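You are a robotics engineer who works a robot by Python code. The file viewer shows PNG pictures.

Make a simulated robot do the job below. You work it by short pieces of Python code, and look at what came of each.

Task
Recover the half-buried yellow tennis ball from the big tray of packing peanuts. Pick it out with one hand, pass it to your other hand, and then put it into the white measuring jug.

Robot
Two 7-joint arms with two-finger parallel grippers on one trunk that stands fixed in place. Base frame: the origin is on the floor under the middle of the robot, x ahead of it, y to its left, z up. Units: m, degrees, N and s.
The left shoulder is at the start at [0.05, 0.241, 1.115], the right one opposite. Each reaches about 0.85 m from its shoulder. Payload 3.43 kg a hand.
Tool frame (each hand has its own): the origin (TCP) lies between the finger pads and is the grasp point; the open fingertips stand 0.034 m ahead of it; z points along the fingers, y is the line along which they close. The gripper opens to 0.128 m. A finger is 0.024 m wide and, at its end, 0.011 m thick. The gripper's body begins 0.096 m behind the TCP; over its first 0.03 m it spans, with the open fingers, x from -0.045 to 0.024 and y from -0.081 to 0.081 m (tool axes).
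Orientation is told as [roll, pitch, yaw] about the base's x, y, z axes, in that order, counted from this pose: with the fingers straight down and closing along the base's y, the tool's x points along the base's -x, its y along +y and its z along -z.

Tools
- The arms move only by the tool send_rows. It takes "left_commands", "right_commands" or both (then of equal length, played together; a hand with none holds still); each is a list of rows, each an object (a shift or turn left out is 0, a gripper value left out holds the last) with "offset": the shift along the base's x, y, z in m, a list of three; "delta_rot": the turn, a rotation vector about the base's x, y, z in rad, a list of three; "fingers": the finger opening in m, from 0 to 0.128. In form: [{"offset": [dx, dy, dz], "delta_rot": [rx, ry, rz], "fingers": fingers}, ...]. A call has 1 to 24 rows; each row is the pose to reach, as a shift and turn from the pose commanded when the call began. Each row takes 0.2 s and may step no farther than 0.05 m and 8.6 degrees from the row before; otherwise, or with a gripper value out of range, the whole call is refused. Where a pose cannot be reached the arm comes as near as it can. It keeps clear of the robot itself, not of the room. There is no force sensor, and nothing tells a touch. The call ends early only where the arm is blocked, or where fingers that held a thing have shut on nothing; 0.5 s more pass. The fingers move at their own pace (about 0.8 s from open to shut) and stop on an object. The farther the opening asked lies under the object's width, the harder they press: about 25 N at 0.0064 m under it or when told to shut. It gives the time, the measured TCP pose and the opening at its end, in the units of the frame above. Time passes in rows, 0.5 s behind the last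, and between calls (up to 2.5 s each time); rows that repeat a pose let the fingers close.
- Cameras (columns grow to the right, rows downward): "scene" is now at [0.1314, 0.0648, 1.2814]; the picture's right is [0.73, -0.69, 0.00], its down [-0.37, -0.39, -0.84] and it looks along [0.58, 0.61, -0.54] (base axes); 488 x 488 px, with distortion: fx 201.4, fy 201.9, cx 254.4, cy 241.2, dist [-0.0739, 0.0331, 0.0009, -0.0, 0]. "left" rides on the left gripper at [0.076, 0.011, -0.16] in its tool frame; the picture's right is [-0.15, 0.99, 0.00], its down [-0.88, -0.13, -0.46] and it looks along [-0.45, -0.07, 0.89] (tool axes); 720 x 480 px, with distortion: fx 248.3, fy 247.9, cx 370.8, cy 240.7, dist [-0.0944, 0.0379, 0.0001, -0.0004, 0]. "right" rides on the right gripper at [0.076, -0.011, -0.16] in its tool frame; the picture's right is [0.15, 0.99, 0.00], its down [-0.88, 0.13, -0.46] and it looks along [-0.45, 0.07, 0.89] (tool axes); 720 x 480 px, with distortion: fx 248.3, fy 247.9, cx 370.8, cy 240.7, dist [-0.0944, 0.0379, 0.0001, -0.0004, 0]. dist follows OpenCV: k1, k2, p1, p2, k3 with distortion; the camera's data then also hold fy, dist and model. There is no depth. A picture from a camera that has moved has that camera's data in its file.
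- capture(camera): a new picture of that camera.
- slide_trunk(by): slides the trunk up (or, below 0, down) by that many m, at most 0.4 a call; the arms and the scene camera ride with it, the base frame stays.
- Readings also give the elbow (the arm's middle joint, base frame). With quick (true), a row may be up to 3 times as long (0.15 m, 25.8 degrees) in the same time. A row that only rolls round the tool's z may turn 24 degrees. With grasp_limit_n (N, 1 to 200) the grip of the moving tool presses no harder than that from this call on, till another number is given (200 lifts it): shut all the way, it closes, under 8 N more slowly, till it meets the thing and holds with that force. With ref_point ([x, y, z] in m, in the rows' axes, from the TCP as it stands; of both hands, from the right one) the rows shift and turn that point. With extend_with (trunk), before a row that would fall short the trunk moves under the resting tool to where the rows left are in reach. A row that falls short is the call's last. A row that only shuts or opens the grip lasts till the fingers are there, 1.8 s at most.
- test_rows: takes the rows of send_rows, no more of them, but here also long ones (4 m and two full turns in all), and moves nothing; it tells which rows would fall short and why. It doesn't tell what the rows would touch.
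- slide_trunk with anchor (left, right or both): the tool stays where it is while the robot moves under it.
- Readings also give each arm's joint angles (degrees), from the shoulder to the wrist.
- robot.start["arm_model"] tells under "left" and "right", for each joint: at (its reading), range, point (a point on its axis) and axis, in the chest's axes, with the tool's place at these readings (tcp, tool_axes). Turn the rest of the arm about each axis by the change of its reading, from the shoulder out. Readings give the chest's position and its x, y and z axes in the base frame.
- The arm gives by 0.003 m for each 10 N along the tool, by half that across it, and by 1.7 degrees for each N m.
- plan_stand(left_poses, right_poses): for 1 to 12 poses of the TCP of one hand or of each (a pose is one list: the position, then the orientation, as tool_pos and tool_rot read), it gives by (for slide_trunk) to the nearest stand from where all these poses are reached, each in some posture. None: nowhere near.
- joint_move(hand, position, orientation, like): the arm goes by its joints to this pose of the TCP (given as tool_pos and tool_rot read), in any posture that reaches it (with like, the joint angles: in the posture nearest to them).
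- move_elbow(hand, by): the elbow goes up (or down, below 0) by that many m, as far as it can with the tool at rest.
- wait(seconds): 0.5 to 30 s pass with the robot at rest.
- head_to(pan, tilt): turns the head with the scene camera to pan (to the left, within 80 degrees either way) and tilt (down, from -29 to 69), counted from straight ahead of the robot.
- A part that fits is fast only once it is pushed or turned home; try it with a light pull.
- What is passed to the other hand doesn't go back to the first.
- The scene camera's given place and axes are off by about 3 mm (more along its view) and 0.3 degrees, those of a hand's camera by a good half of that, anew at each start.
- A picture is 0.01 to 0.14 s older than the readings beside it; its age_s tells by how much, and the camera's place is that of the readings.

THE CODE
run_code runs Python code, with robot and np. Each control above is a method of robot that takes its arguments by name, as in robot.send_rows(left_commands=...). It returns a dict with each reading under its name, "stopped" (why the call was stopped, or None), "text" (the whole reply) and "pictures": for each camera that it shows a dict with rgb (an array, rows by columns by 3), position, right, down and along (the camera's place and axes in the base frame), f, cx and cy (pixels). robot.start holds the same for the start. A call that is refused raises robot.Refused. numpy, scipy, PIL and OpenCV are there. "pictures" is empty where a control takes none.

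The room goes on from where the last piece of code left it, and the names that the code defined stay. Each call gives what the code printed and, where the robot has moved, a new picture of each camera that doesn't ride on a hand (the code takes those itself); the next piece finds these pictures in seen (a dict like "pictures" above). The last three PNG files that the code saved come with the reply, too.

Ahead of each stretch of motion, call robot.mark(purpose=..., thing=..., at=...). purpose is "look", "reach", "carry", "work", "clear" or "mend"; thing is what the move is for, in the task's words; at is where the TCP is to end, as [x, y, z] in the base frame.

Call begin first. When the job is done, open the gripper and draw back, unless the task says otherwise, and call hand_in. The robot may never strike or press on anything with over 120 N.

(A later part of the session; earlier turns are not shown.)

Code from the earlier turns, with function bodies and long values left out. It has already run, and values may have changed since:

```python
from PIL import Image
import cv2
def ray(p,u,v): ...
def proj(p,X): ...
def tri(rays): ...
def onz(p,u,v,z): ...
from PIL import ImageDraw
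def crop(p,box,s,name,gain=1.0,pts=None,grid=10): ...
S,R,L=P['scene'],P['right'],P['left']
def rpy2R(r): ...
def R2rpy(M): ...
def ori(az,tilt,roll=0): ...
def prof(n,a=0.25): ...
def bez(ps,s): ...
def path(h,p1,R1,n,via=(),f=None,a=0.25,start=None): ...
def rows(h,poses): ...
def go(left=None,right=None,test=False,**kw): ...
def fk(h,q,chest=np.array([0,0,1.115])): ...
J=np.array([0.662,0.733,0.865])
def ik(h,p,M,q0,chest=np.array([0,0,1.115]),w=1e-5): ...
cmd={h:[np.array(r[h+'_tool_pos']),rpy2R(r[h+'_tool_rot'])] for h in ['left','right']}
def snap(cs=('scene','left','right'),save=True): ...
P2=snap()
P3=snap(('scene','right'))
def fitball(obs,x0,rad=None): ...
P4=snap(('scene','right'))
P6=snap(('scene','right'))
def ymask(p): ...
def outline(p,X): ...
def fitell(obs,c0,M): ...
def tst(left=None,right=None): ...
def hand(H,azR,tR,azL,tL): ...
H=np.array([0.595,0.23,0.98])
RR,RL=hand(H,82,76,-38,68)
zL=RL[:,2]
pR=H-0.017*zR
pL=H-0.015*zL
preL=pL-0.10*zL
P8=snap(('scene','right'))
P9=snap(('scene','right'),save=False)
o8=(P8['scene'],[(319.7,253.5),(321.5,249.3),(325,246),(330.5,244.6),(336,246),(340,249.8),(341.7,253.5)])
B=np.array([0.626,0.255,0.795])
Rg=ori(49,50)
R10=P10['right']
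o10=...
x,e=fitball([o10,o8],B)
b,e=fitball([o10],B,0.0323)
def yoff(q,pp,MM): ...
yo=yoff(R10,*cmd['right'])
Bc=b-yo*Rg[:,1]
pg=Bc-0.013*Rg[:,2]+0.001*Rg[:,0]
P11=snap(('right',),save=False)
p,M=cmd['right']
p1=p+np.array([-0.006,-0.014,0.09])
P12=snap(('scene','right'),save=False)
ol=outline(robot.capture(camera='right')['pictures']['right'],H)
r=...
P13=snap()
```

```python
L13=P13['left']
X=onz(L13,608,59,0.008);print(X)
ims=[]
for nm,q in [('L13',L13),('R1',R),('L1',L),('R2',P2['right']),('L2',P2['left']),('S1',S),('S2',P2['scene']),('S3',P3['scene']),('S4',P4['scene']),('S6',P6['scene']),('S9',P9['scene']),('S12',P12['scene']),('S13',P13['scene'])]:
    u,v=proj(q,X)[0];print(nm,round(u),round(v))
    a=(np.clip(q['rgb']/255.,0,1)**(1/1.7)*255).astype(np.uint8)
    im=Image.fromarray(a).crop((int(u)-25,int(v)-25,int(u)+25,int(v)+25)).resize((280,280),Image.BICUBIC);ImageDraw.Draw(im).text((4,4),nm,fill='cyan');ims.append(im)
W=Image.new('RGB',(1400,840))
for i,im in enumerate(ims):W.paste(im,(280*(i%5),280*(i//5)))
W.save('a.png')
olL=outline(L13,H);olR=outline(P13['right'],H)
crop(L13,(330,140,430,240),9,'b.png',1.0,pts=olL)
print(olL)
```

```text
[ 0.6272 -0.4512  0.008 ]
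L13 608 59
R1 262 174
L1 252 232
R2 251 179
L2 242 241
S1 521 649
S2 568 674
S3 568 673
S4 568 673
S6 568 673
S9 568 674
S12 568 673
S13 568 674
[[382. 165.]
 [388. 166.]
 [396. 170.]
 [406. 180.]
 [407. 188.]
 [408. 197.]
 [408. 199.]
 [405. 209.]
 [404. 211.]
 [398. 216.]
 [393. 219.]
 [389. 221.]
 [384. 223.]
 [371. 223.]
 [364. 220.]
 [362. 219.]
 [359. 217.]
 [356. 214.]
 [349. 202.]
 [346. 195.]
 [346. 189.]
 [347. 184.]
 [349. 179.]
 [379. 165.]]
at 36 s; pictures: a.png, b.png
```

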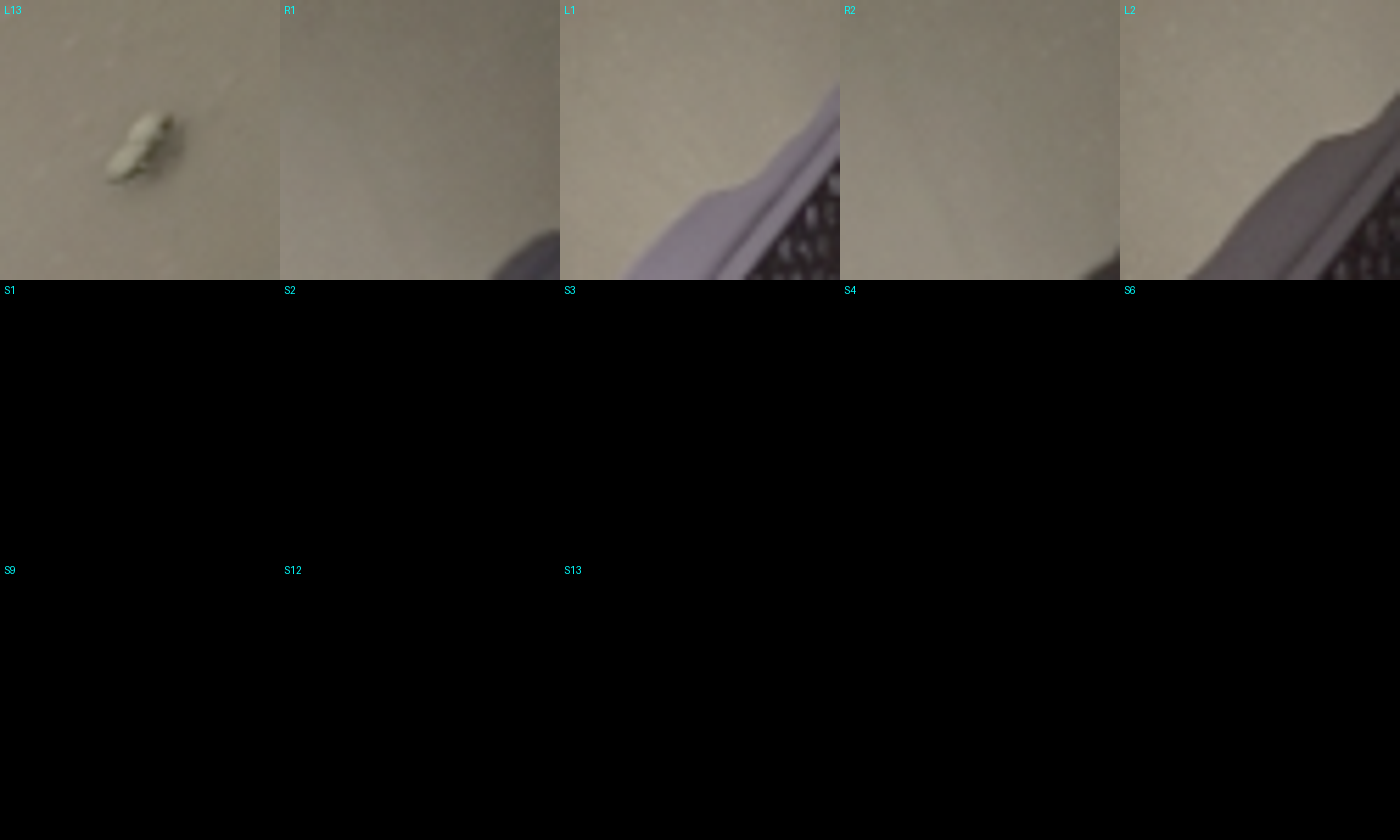

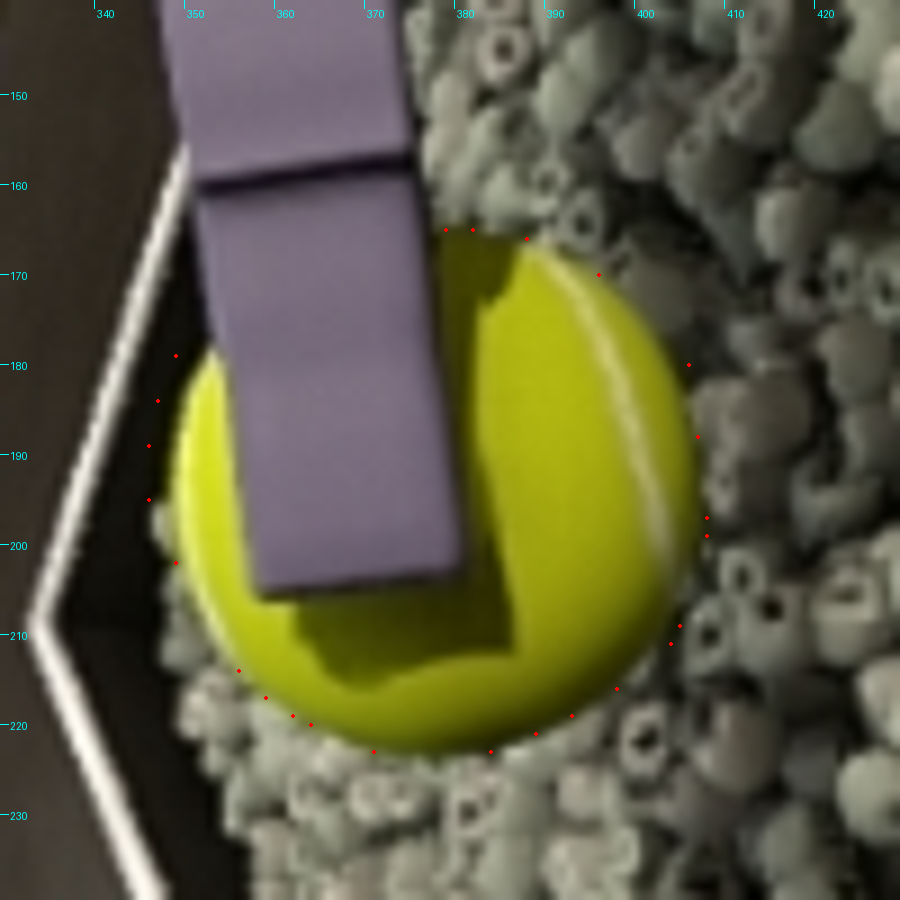

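```python
olL=[(379,165),(388,166.5),(396,170.5),(404,180),(406.8,188),(407.2,197),(404,208.5),(397.5,216),(389,221.2),(378,223.7),(371,222.6),(362,218.7),(356,213.6),(350,203),(348.3,194),(350,184)]
x,e=fitell([(P13['right'],olR,1),(L13,olL,1.5)],H,RR);print(x,e)
print('in right',RR.T@(x[:3]-pR),'in left',RL.T@(x[:3]-preL))
b,e=fitball([(L13,olL)],H,0.0335);print(b,e,RL.T@(b-preL))
for uv in [(194,333.3),(264.5,327.3),(459.5,307),(542,296)]:
    o,d=ray(L13,*uv);o=RL.T@(o-preL);d=RL.T@d;print('screw',o+d*(0.022-o[0])/d[0])
for uv in [(291,214.5),(299,238),(447.5,193),(448.5,217)]:
    o,d=ray(L13,*uv);o=RL.T@(o-preL);d=RL.T@d;print('tip',o+d*(0.034-o[2])/d[2])
for t in [54,58,62]:
 for roll in [0,30]:
  for vv in [[],[np.array([0.5,0.42,0.95])],[np.array([0.55,0.45,1.1])]]:
    Rj=ori(39,t,roll);pj=J-0.015*Rj[:,2]
    ll=path('left',pL,RL,3)+path('left',pj+[-0.03,-0.025,0.08],Rj,18,via=vv,start=(pL,RL))+[(pj+[-0.015,-0.012,0.04],Rj,None),(pj,Rj,None)]
    print(t,roll,vv,tst(left=ll)['text'][:170])
```

```text
[0.5938 0.2345 0.9724 0.0336 0.0275] 0.8402940369604271
in right [-0.0064  0.0017  0.023 ] in left [-0.0062  0.0064  0.1145]
[0.5955 0.2335 0.9704] [-0.5 -0.3  0.1  0.1  0.1  0.   0.4 -0.1 -0.2  0.1 -0.2 -0.2 -0.1 -0.
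  0.3  0.4] [-0.007   0.0072  0.117 ]
screw [ 0.022  -0.0552 -0.1051]
screw [ 0.022  -0.0303 -0.1052]
screw [ 0.022   0.0297 -0.1056]
screw [ 0.022   0.0542 -0.1057]
tip [ 0.0116 -0.0662  0.034 ]
tip [-0.0109 -0.0655  0.034 ]
tip [0.0108 0.0645 0.034 ]
tip [-0.0104  0.065   0.034 ]
54 0 [] every row is in reach
54 0 [array([0.5 , 0.42, 0.95])] every row is in reach
54 0 [array([0.55, 0.45, 1.1 ])] every row is in reach
54 30 [] every row is in reach
54 30 [array([0.5 , 0.42, 0.95])] every row is in reach
54 30 [array([0.55, 0.45, 1.1 ])] every row is in reach
58 0 [] every row is in reach
58 0 [array([0.5 , 0.42, 0.95])] every row is in reach
58 0 [array([0.55, 0.45, 1.1 ])] every row is in reach
58 30 [] every row is in reach
58 30 [array([0.5 , 0.42, 0.95])] every row is in reach
58 30 [array([0.55, 0.45, 1.1 ])] every row is in reach
62 0 [] every row is in reach
62 0 [array([0.5 , 0.42, 0.95])] every row is in reach
62 0 [array([0.55, 0.45, 1.1 ])] every row is in reach
62 30 [] every row is in reach
62 30 [array([0.5 , 0.42, 0.95])] every row is in reach
62 30 [array([0.55, 0.45, 1.1 ])] every row is in reach
at 36 s; pictures: scene
```

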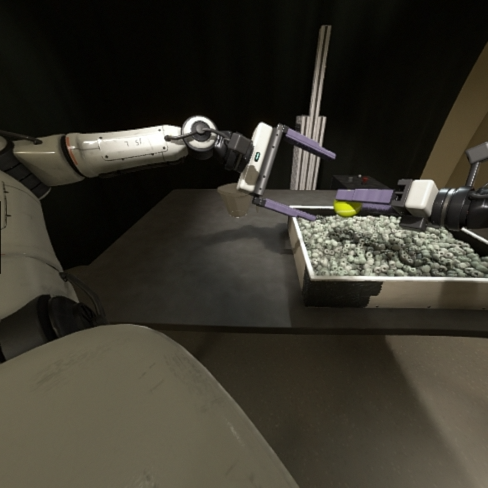

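```python
Hb=x[:3].copy()
pL=Hb-0.012*zL
robot.mark(purpose='reach',thing='yellow tennis ball',at=pL.tolist())
r=go(left=path('left',pL,RL,9,via=[pL-0.06*zL],f=(0.128,0.084)))
P14=snap(save=False)
crop(P14['left'],(270,130,480,320),6,'a.png',1.2)
crop(P14['right'],(250,130,480,320),6,'b.png',1.2)
crop(P14['scene'],(270,140,440,260),7,'c.png',1.2)
```

```text
left max step 0.0165 0
t: 38.8
left_tool_pos: [0.5853, 0.2406, 0.9767]
left_tool_rot: [-65.7, 23.8, 62.4]
left_width: 0.0831
left_joint angles: [-31.1, 119.1, 30.5, 106.9, -34.3, 13.9, -99.5]
left_elbow: [0.1449, 0.507, 1.1144]
right_tool_pos: [0.5915, 0.2157, 0.9853]
right_tool_rot: [-64.4, 56.4, -166.2]
right_width: 0.0517
right_joint angles: [86.9, 0.7, -70.6, 53.7, -54.7, 41.3, -18.8]
right_elbow: [0.3593, -0.2263, 0.975]
left joints allow a turn about the tool's z of: [100.0, -360.0]
trunk travel left (down, up): [-0.156, 0.245]
chest position: [0.0002, -0.0005, 0.9858]
chest axes: [[1.0, 0.0, -0.0001], [0.0, 1.0, 0.0], [0.0001, 0.0, 1.0]]
head pan, tilt: [46.5, 32.7]
at 39 s; pictures: scene, a.png, b.png, c.png
```

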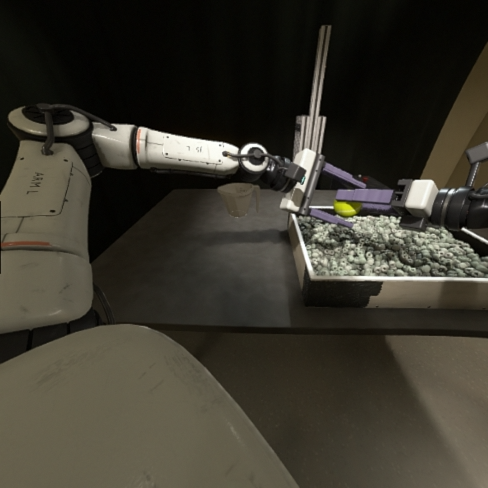

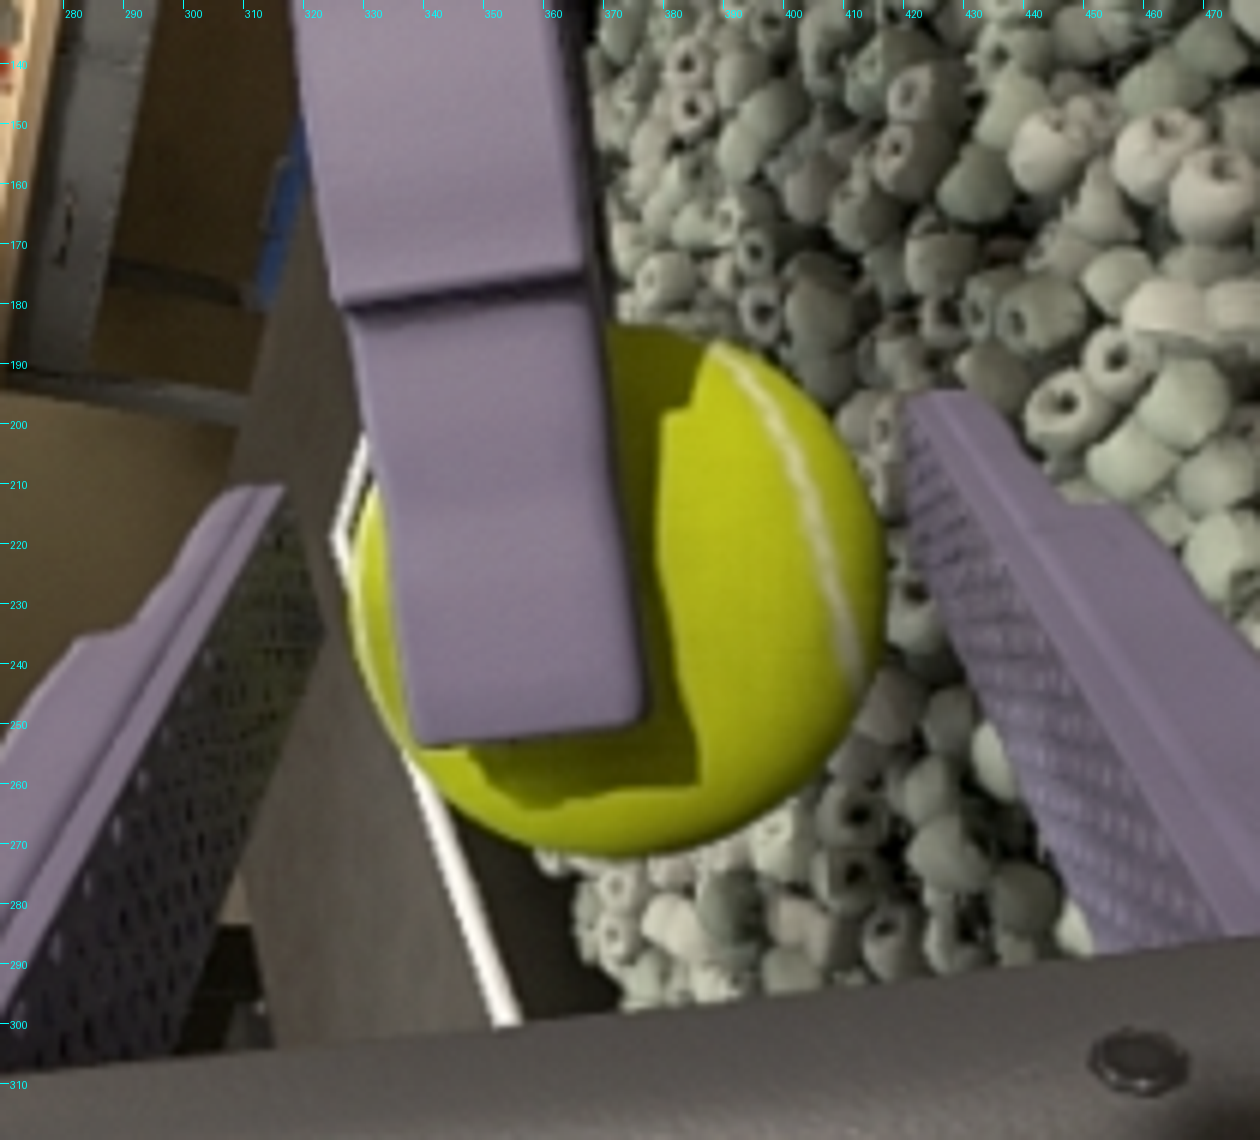

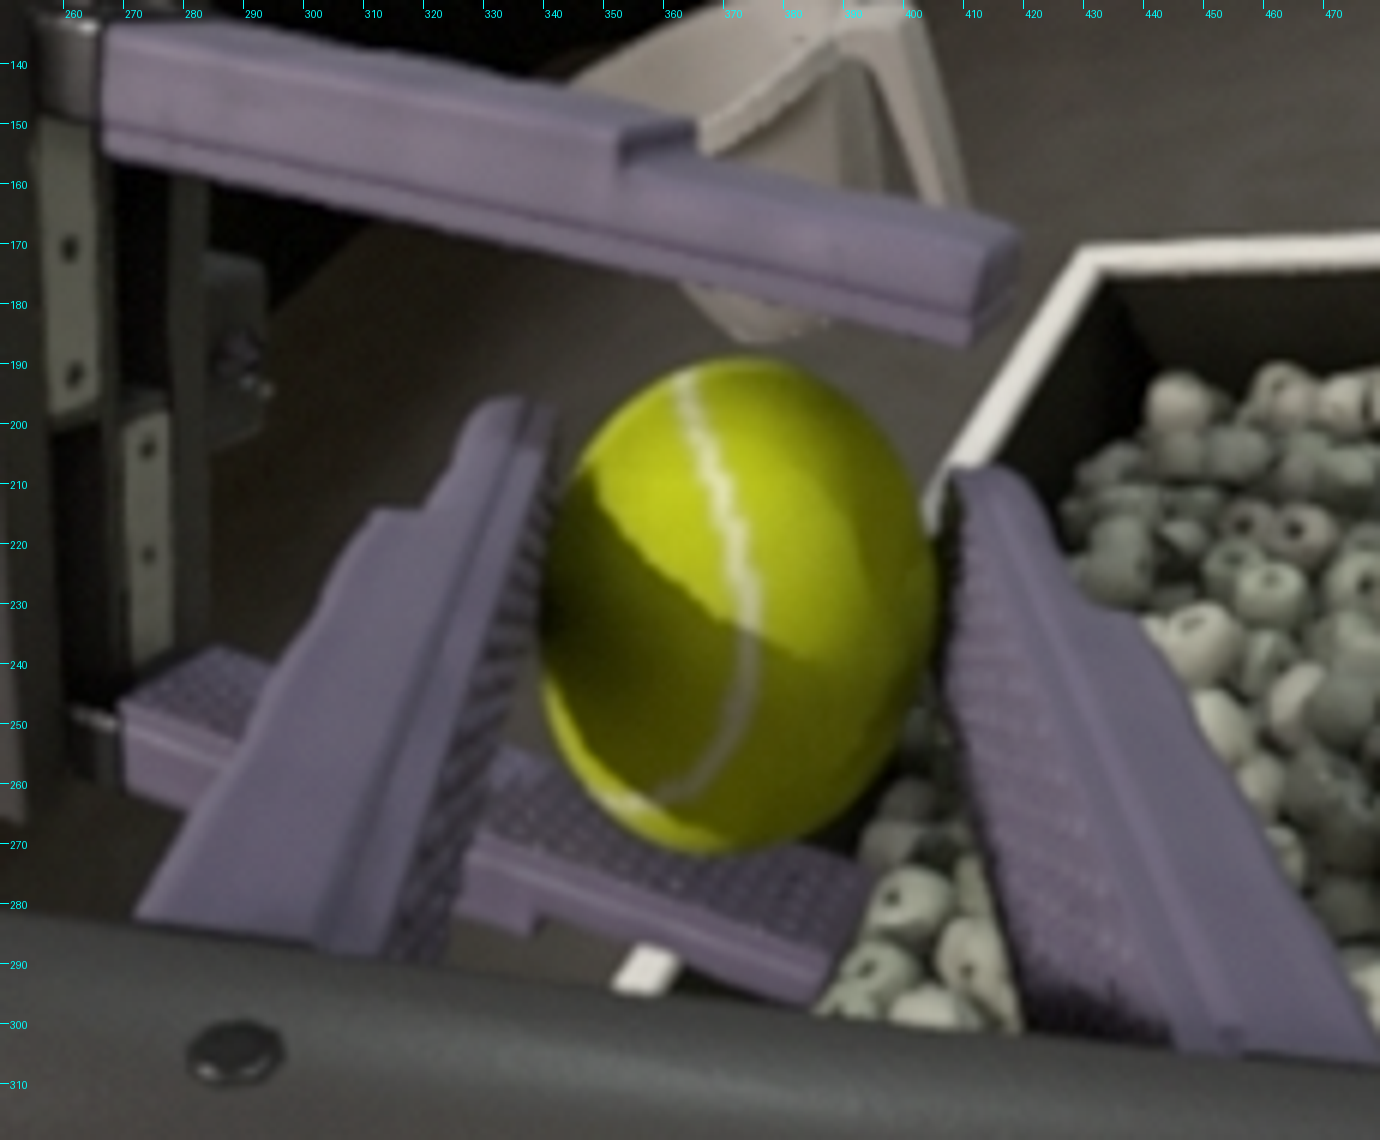

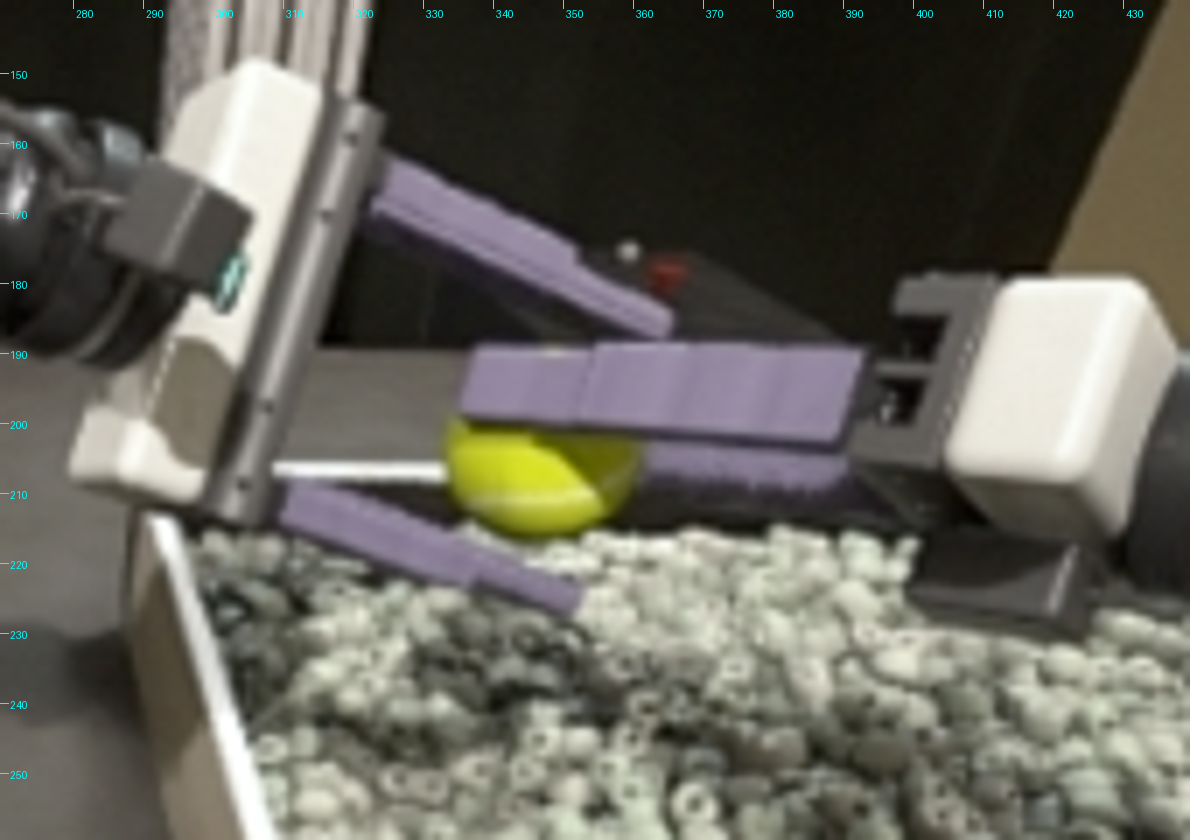

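```python
p,M=cmd['left']
r=go(left=[(p,M,0.0)],grasp_limit_n=10)
P15=snap(save=False)
crop(P15['left'],(270,130,480,320),5,'a.png',1.2)
crop(P15['right'],(250,130,480,320),5,'b.png',1.2)
```

```text
left max step 0 0
t: 42.4
left_tool_pos: [0.5848, 0.2403, 0.9764]
left_tool_rot: [-65.5, 24.0, 62.1]
left_width: 0.0568
left_joint angles: [-31.3, 118.9, 30.8, 106.8, -34.2, 14.3, -99.7]
left_elbow: [0.1448, 0.5062, 1.1124]
right_tool_pos: [0.5939, 0.2166, 0.9861]
right_tool_rot: [-64.7, 56.6, -166.4]
right_width: 0.0567
right_joint angles: [86.9, 0.6, -70.4, 53.6, -54.6, 41.3, -18.9]
right_elbow: [0.3593, -0.2263, 0.975]
left joints allow a turn about the tool's z of: [100.0, -360.0]
trunk travel left (down, up): [-0.156, 0.245]
chest position: [0.0002, -0.0005, 0.9858]
chest axes: [[1.0, 0.0, 0.0], [0.0, 1.0, 0.0], [0.0, 0.0, 1.0]]
head pan, tilt: [46.5, 32.7]
at 42 s; pictures: scene, a.png, b.png
```

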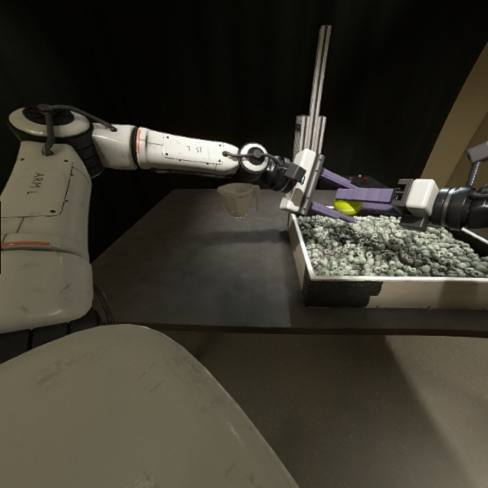

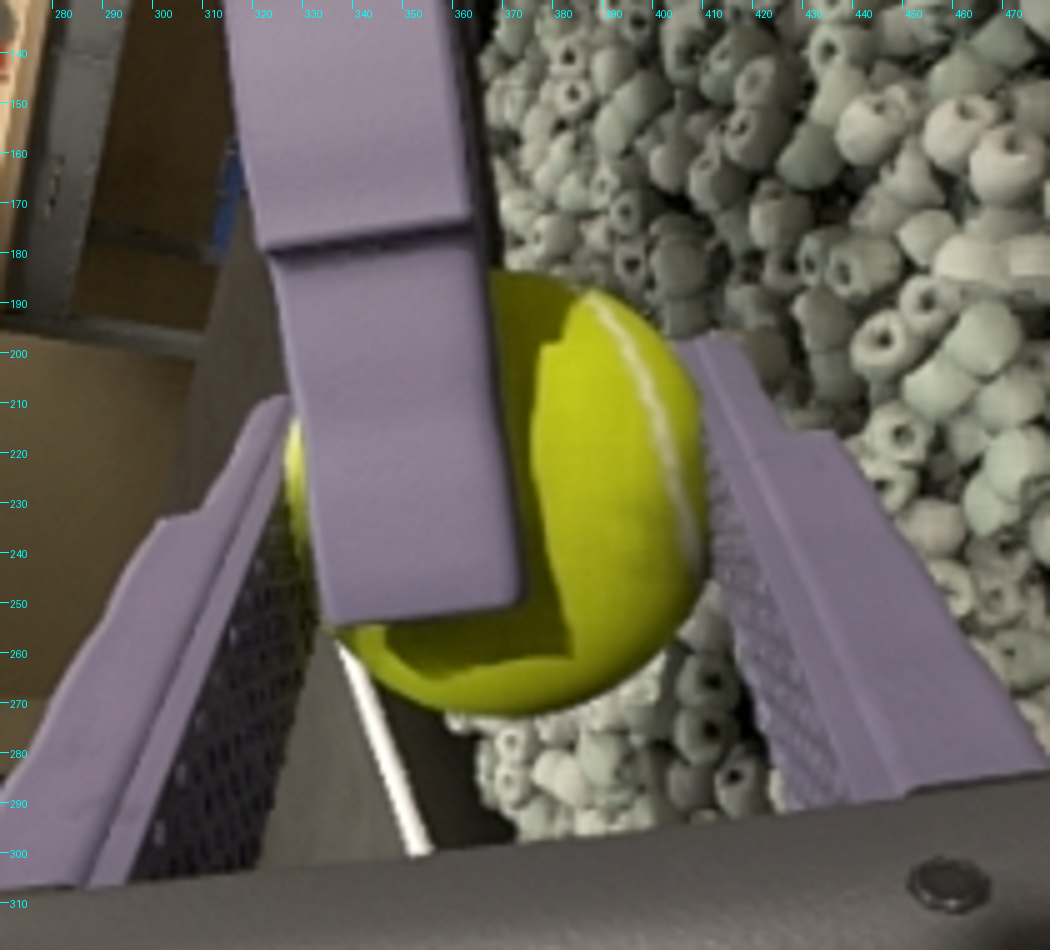

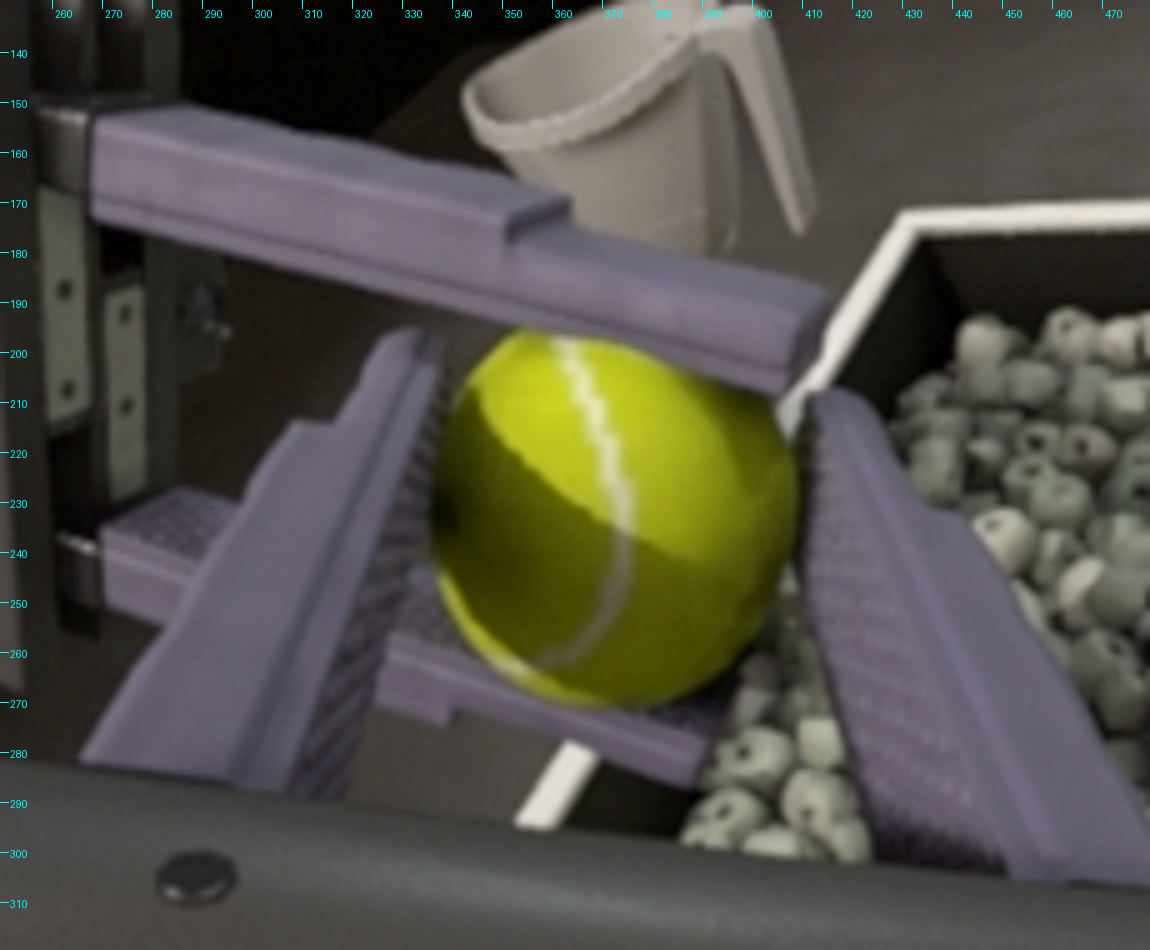

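```python
p,M=cmd['right']
p1=p-0.13*M[:,2]+np.array([-0.02,0,0])
robot.mark(purpose='clear',thing='yellow tennis ball',at=p1.tolist())
r=go(right=[(p,M,0.064),(p,M,0.088)]+path('right',p1,M,9,via=[p-0.08*M[:,2]],f=0.088))
P16=snap()
```

```text
right max step 0.0218 0
t: 45.7
left_tool_pos: [0.5847, 0.2419, 0.9757]
left_tool_rot: [-66.0, 23.9, 62.0]
left_width: 0.0521
left_joint angles: [-31.9, 118.5, 31.3, 106.8, -34.4, 14.0, -99.9]
left_elbow: [0.1482, 0.5089, 1.1111]
right_tool_pos: [0.5554, 0.0907, 1.0158]
right_tool_rot: [-64.0, 56.8, -165.9]
right_width: 0.0879
right_joint angles: [88.1, 25.2, -70.7, 80.4, -52.4, 41.9, -11.0]
right_elbow: [0.3403, -0.3561, 0.9835]
right joints allow a turn about the tool's z of: [250.0, -170.0]
trunk travel left (down, up): [-0.156, 0.245]
chest position: [0.0002, -0.0005, 0.9858]
chest axes: [[1.0, 0.0, 0.0], [0.0, 1.0, 0.0001], [0.0, -0.0001, 1.0]]
head pan, tilt: [46.5, 32.7]
at 46 s; pictures: scene, scene.png, left.png, right.png
```

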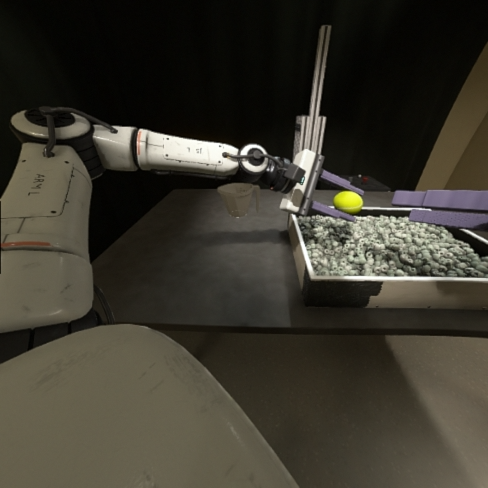

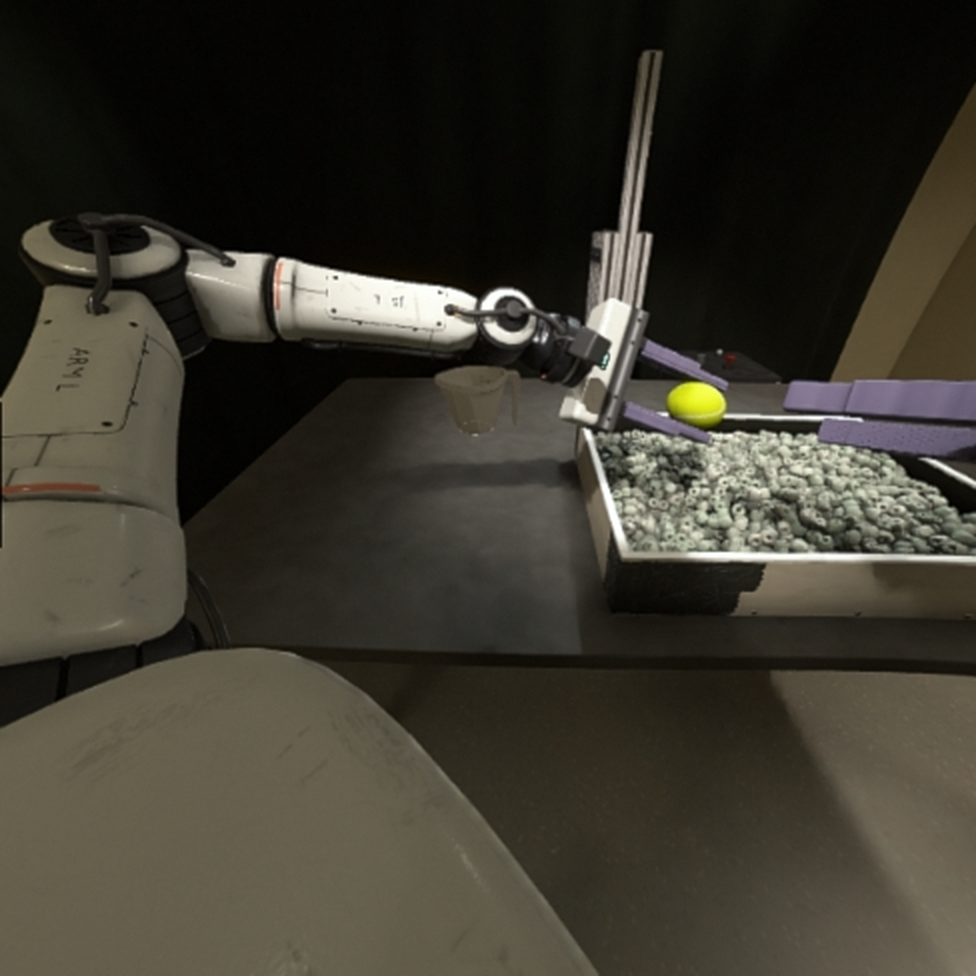

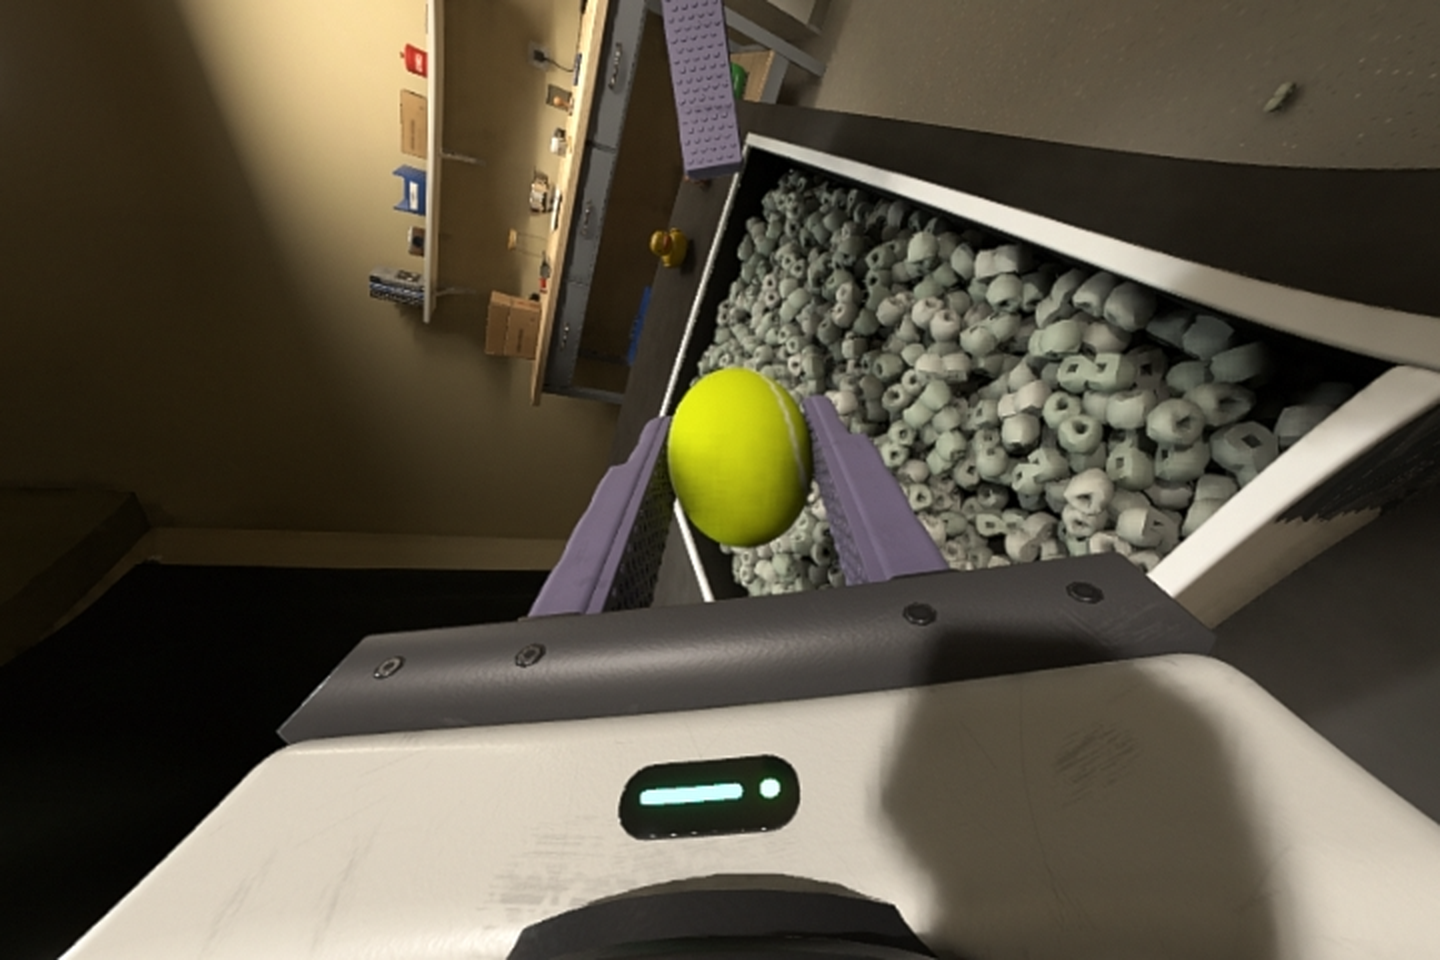

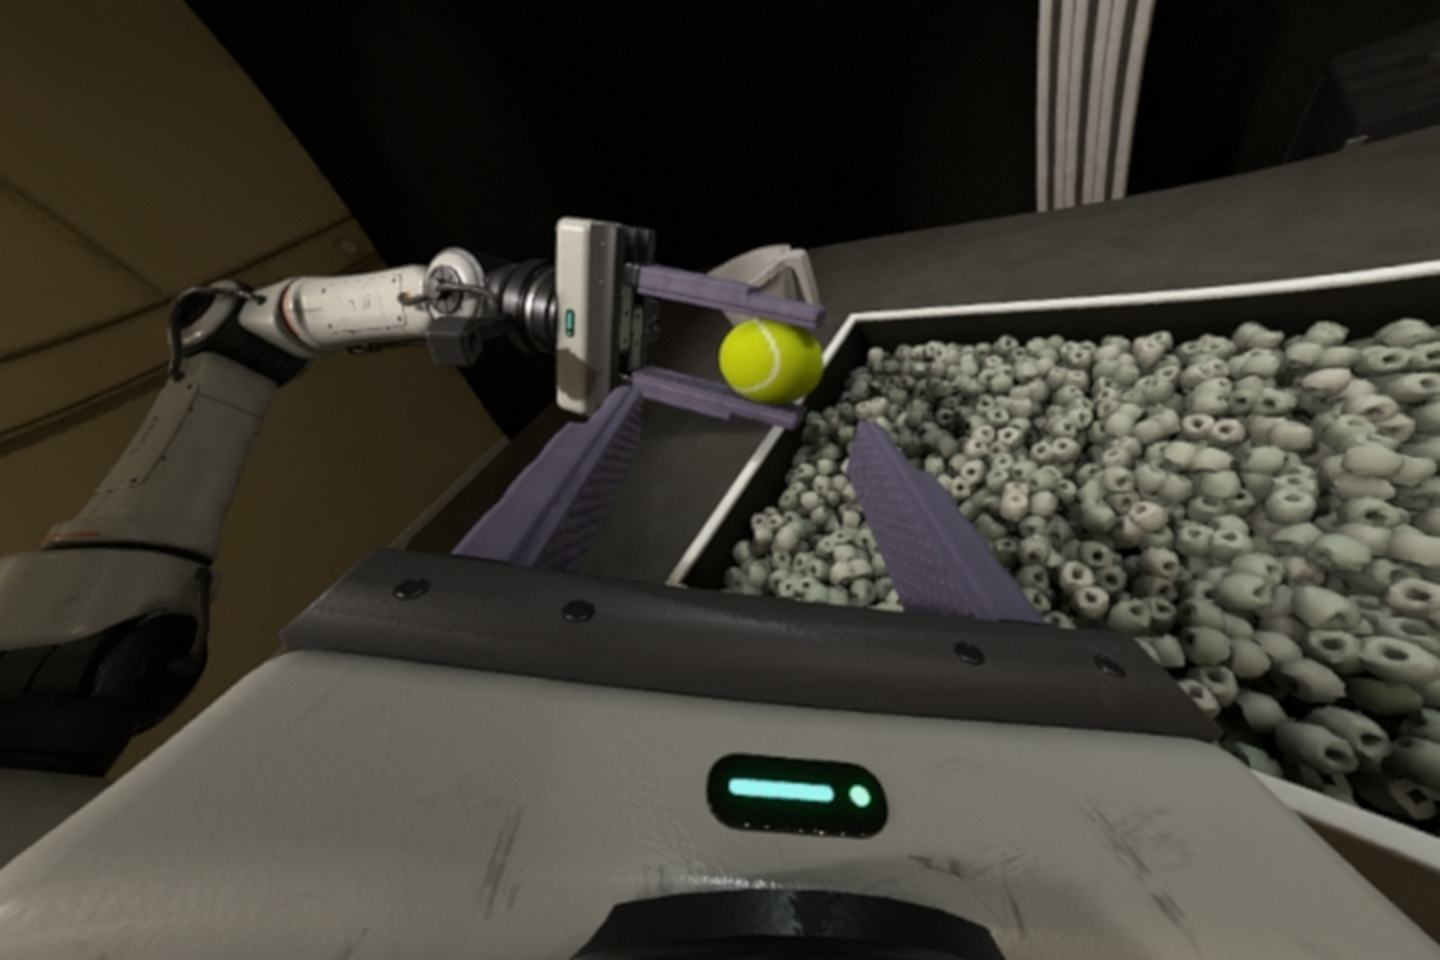

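```python
for t in [50,52,54,56,58]:
  for ext in [0,0.01]:
    Rj=ori(39,t);pj=np.array([0.662,0.733,0.875])+ext*np.array([0.777,0.629,0])-0.012*Rj[:,2]
    pa=pj+[-0.04,-0.032,0.09]
    ll=path('left',pa,Rj,21,via=[np.array([0.60,0.45,1.02])])+path('left',pj,Rj,3,start=(pa,Rj))
    print(t,ext,tst(left=ll)['text'][:200])
th=np.linspace(0,2*np.pi,25)
circ=np.stack([0.662+0.069*np.cos(th),0.733+0.069*np.sin(th),0.88+0*th],1)
crop(P8['right'],(330,110,430,195),12,'a.png',1.2,pts=proj(P8['right'],circ))
crop(P9['scene'],(205,170,275,230),14,'b.png',1.6,pts=proj(P9['scene'],circ))
```

```text
50 0 every row is in reach
50 0.01 left hand would fall short: row 24 (row 24: joint 1, 7 at its end (1 is at the shoulder); short by 0.009 m and 0.0 degrees; another posture of the arm reaches the last pose; with extend_with the robot
52 0 every row is in reach
52 0.01 every row is in reach
54 0 every row is in reach
54 0.01 every row is in reach
56 0 every row is in reach
56 0.01 every row is in reach
58 0 every row is in reach
58 0.01 every row is in reach
at 46 s; pictures: scene, a.png, b.png
```

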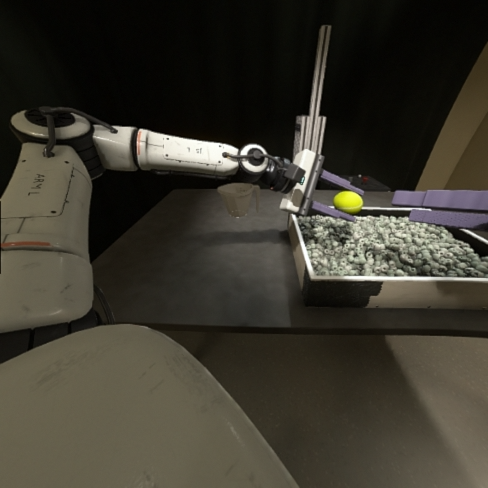

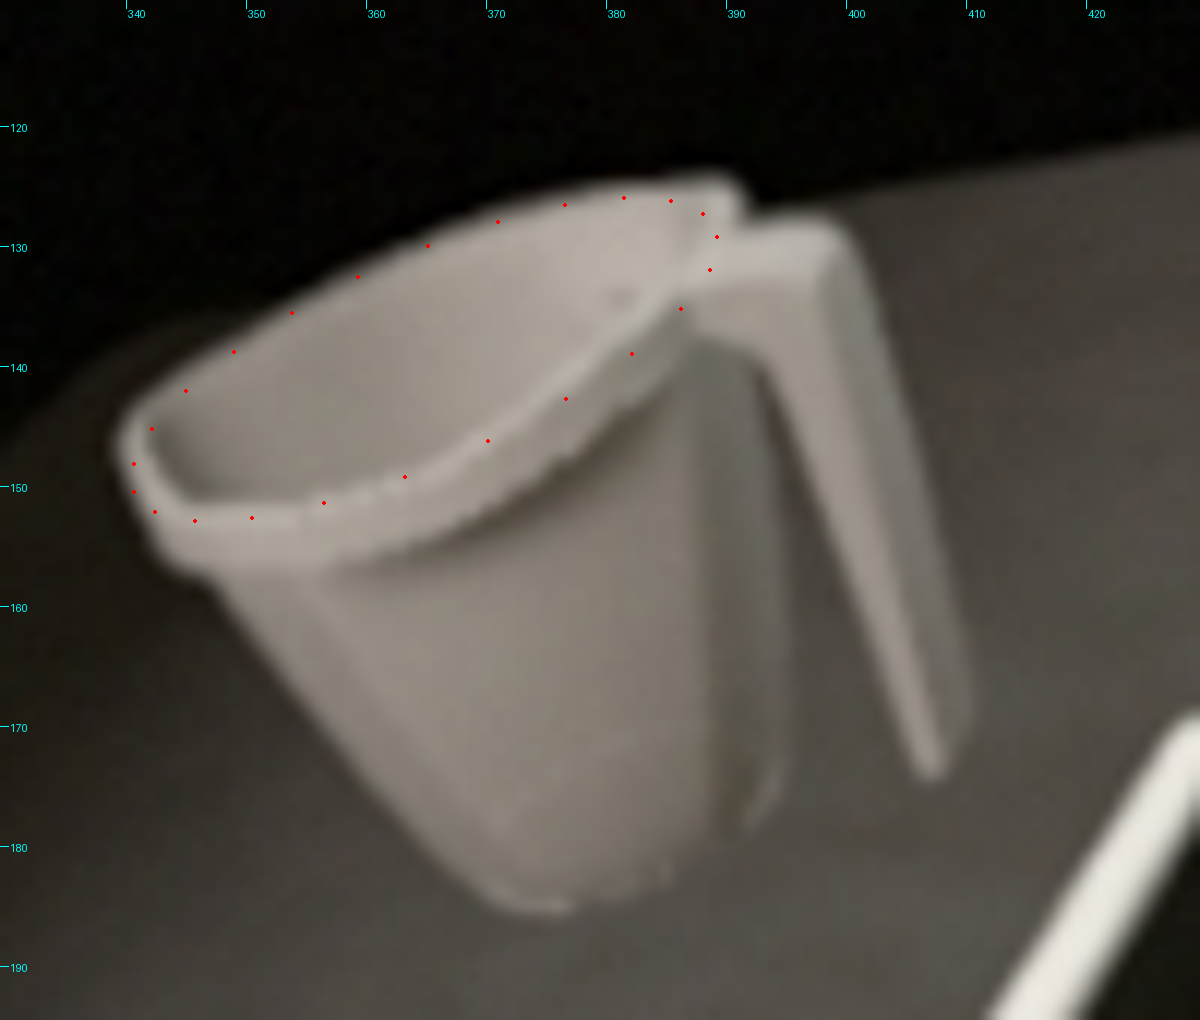

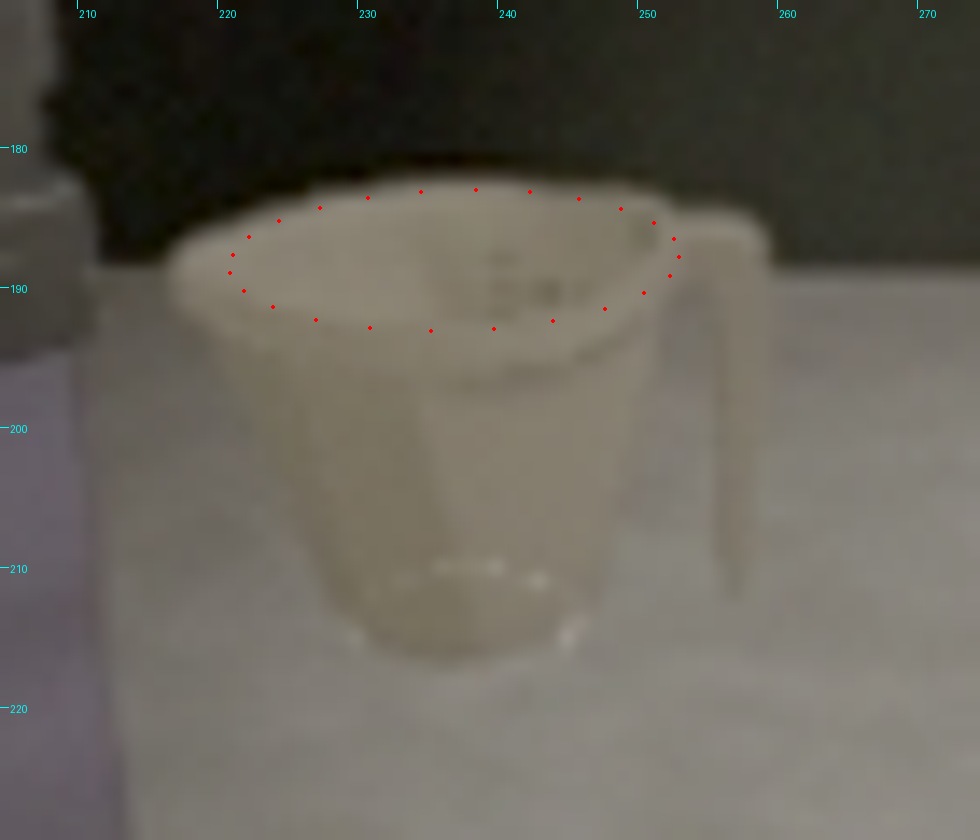

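```python
Rj=ori(39,53);pj=np.array([0.662,0.733,0.875])-0.012*Rj[:,2]
pa=pj+[-0.04,-0.032,0.09]
ll=path('left',pa,Rj,22,via=[np.array([0.60,0.45,1.02])])
t=tst(left=ll);print(t['text']);assert t['text'].startswith('every row')
robot.mark(purpose='carry',thing='yellow tennis ball',at=pa.tolist())
r=go(left=ll)
P17=snap()
```

```text
every row is in reach
left max step 0.0289 7.32
t: 51.0
left_tool_pos: [0.6144, 0.6957, 0.9728]
left_tool_rot: [0.1, 53.2, -141.2]
left_width: 0.0517
left_joint angles: [-35.5, 132.9, 5.7, 58.8, 109.2, -33.1, -142.4]
left_elbow: [0.1905, 0.4683, 1.1474]
right_tool_pos: [0.5556, 0.0906, 1.0157]
right_tool_rot: [-64.0, 56.7, -165.8]
right_width: 0.0879
right_joint angles: [88.1, 25.2, -70.7, 80.3, -52.3, 42.1, -11.1]
right_elbow: [0.3403, -0.3561, 0.9835]
left joints allow a turn about the tool's z of: [30.0, -330.0]
trunk travel left (down, up): [-0.156, 0.245]
chest position: [0.0002, -0.0007, 0.9849]
chest axes: [[1.0, 0.0, -0.0001], [0.0, 1.0, 0.0], [0.0001, 0.0, 1.0]]
head pan, tilt: [46.5, 32.7]
at 51 s; pictures: scene, scene.png, left.png, right.png
```

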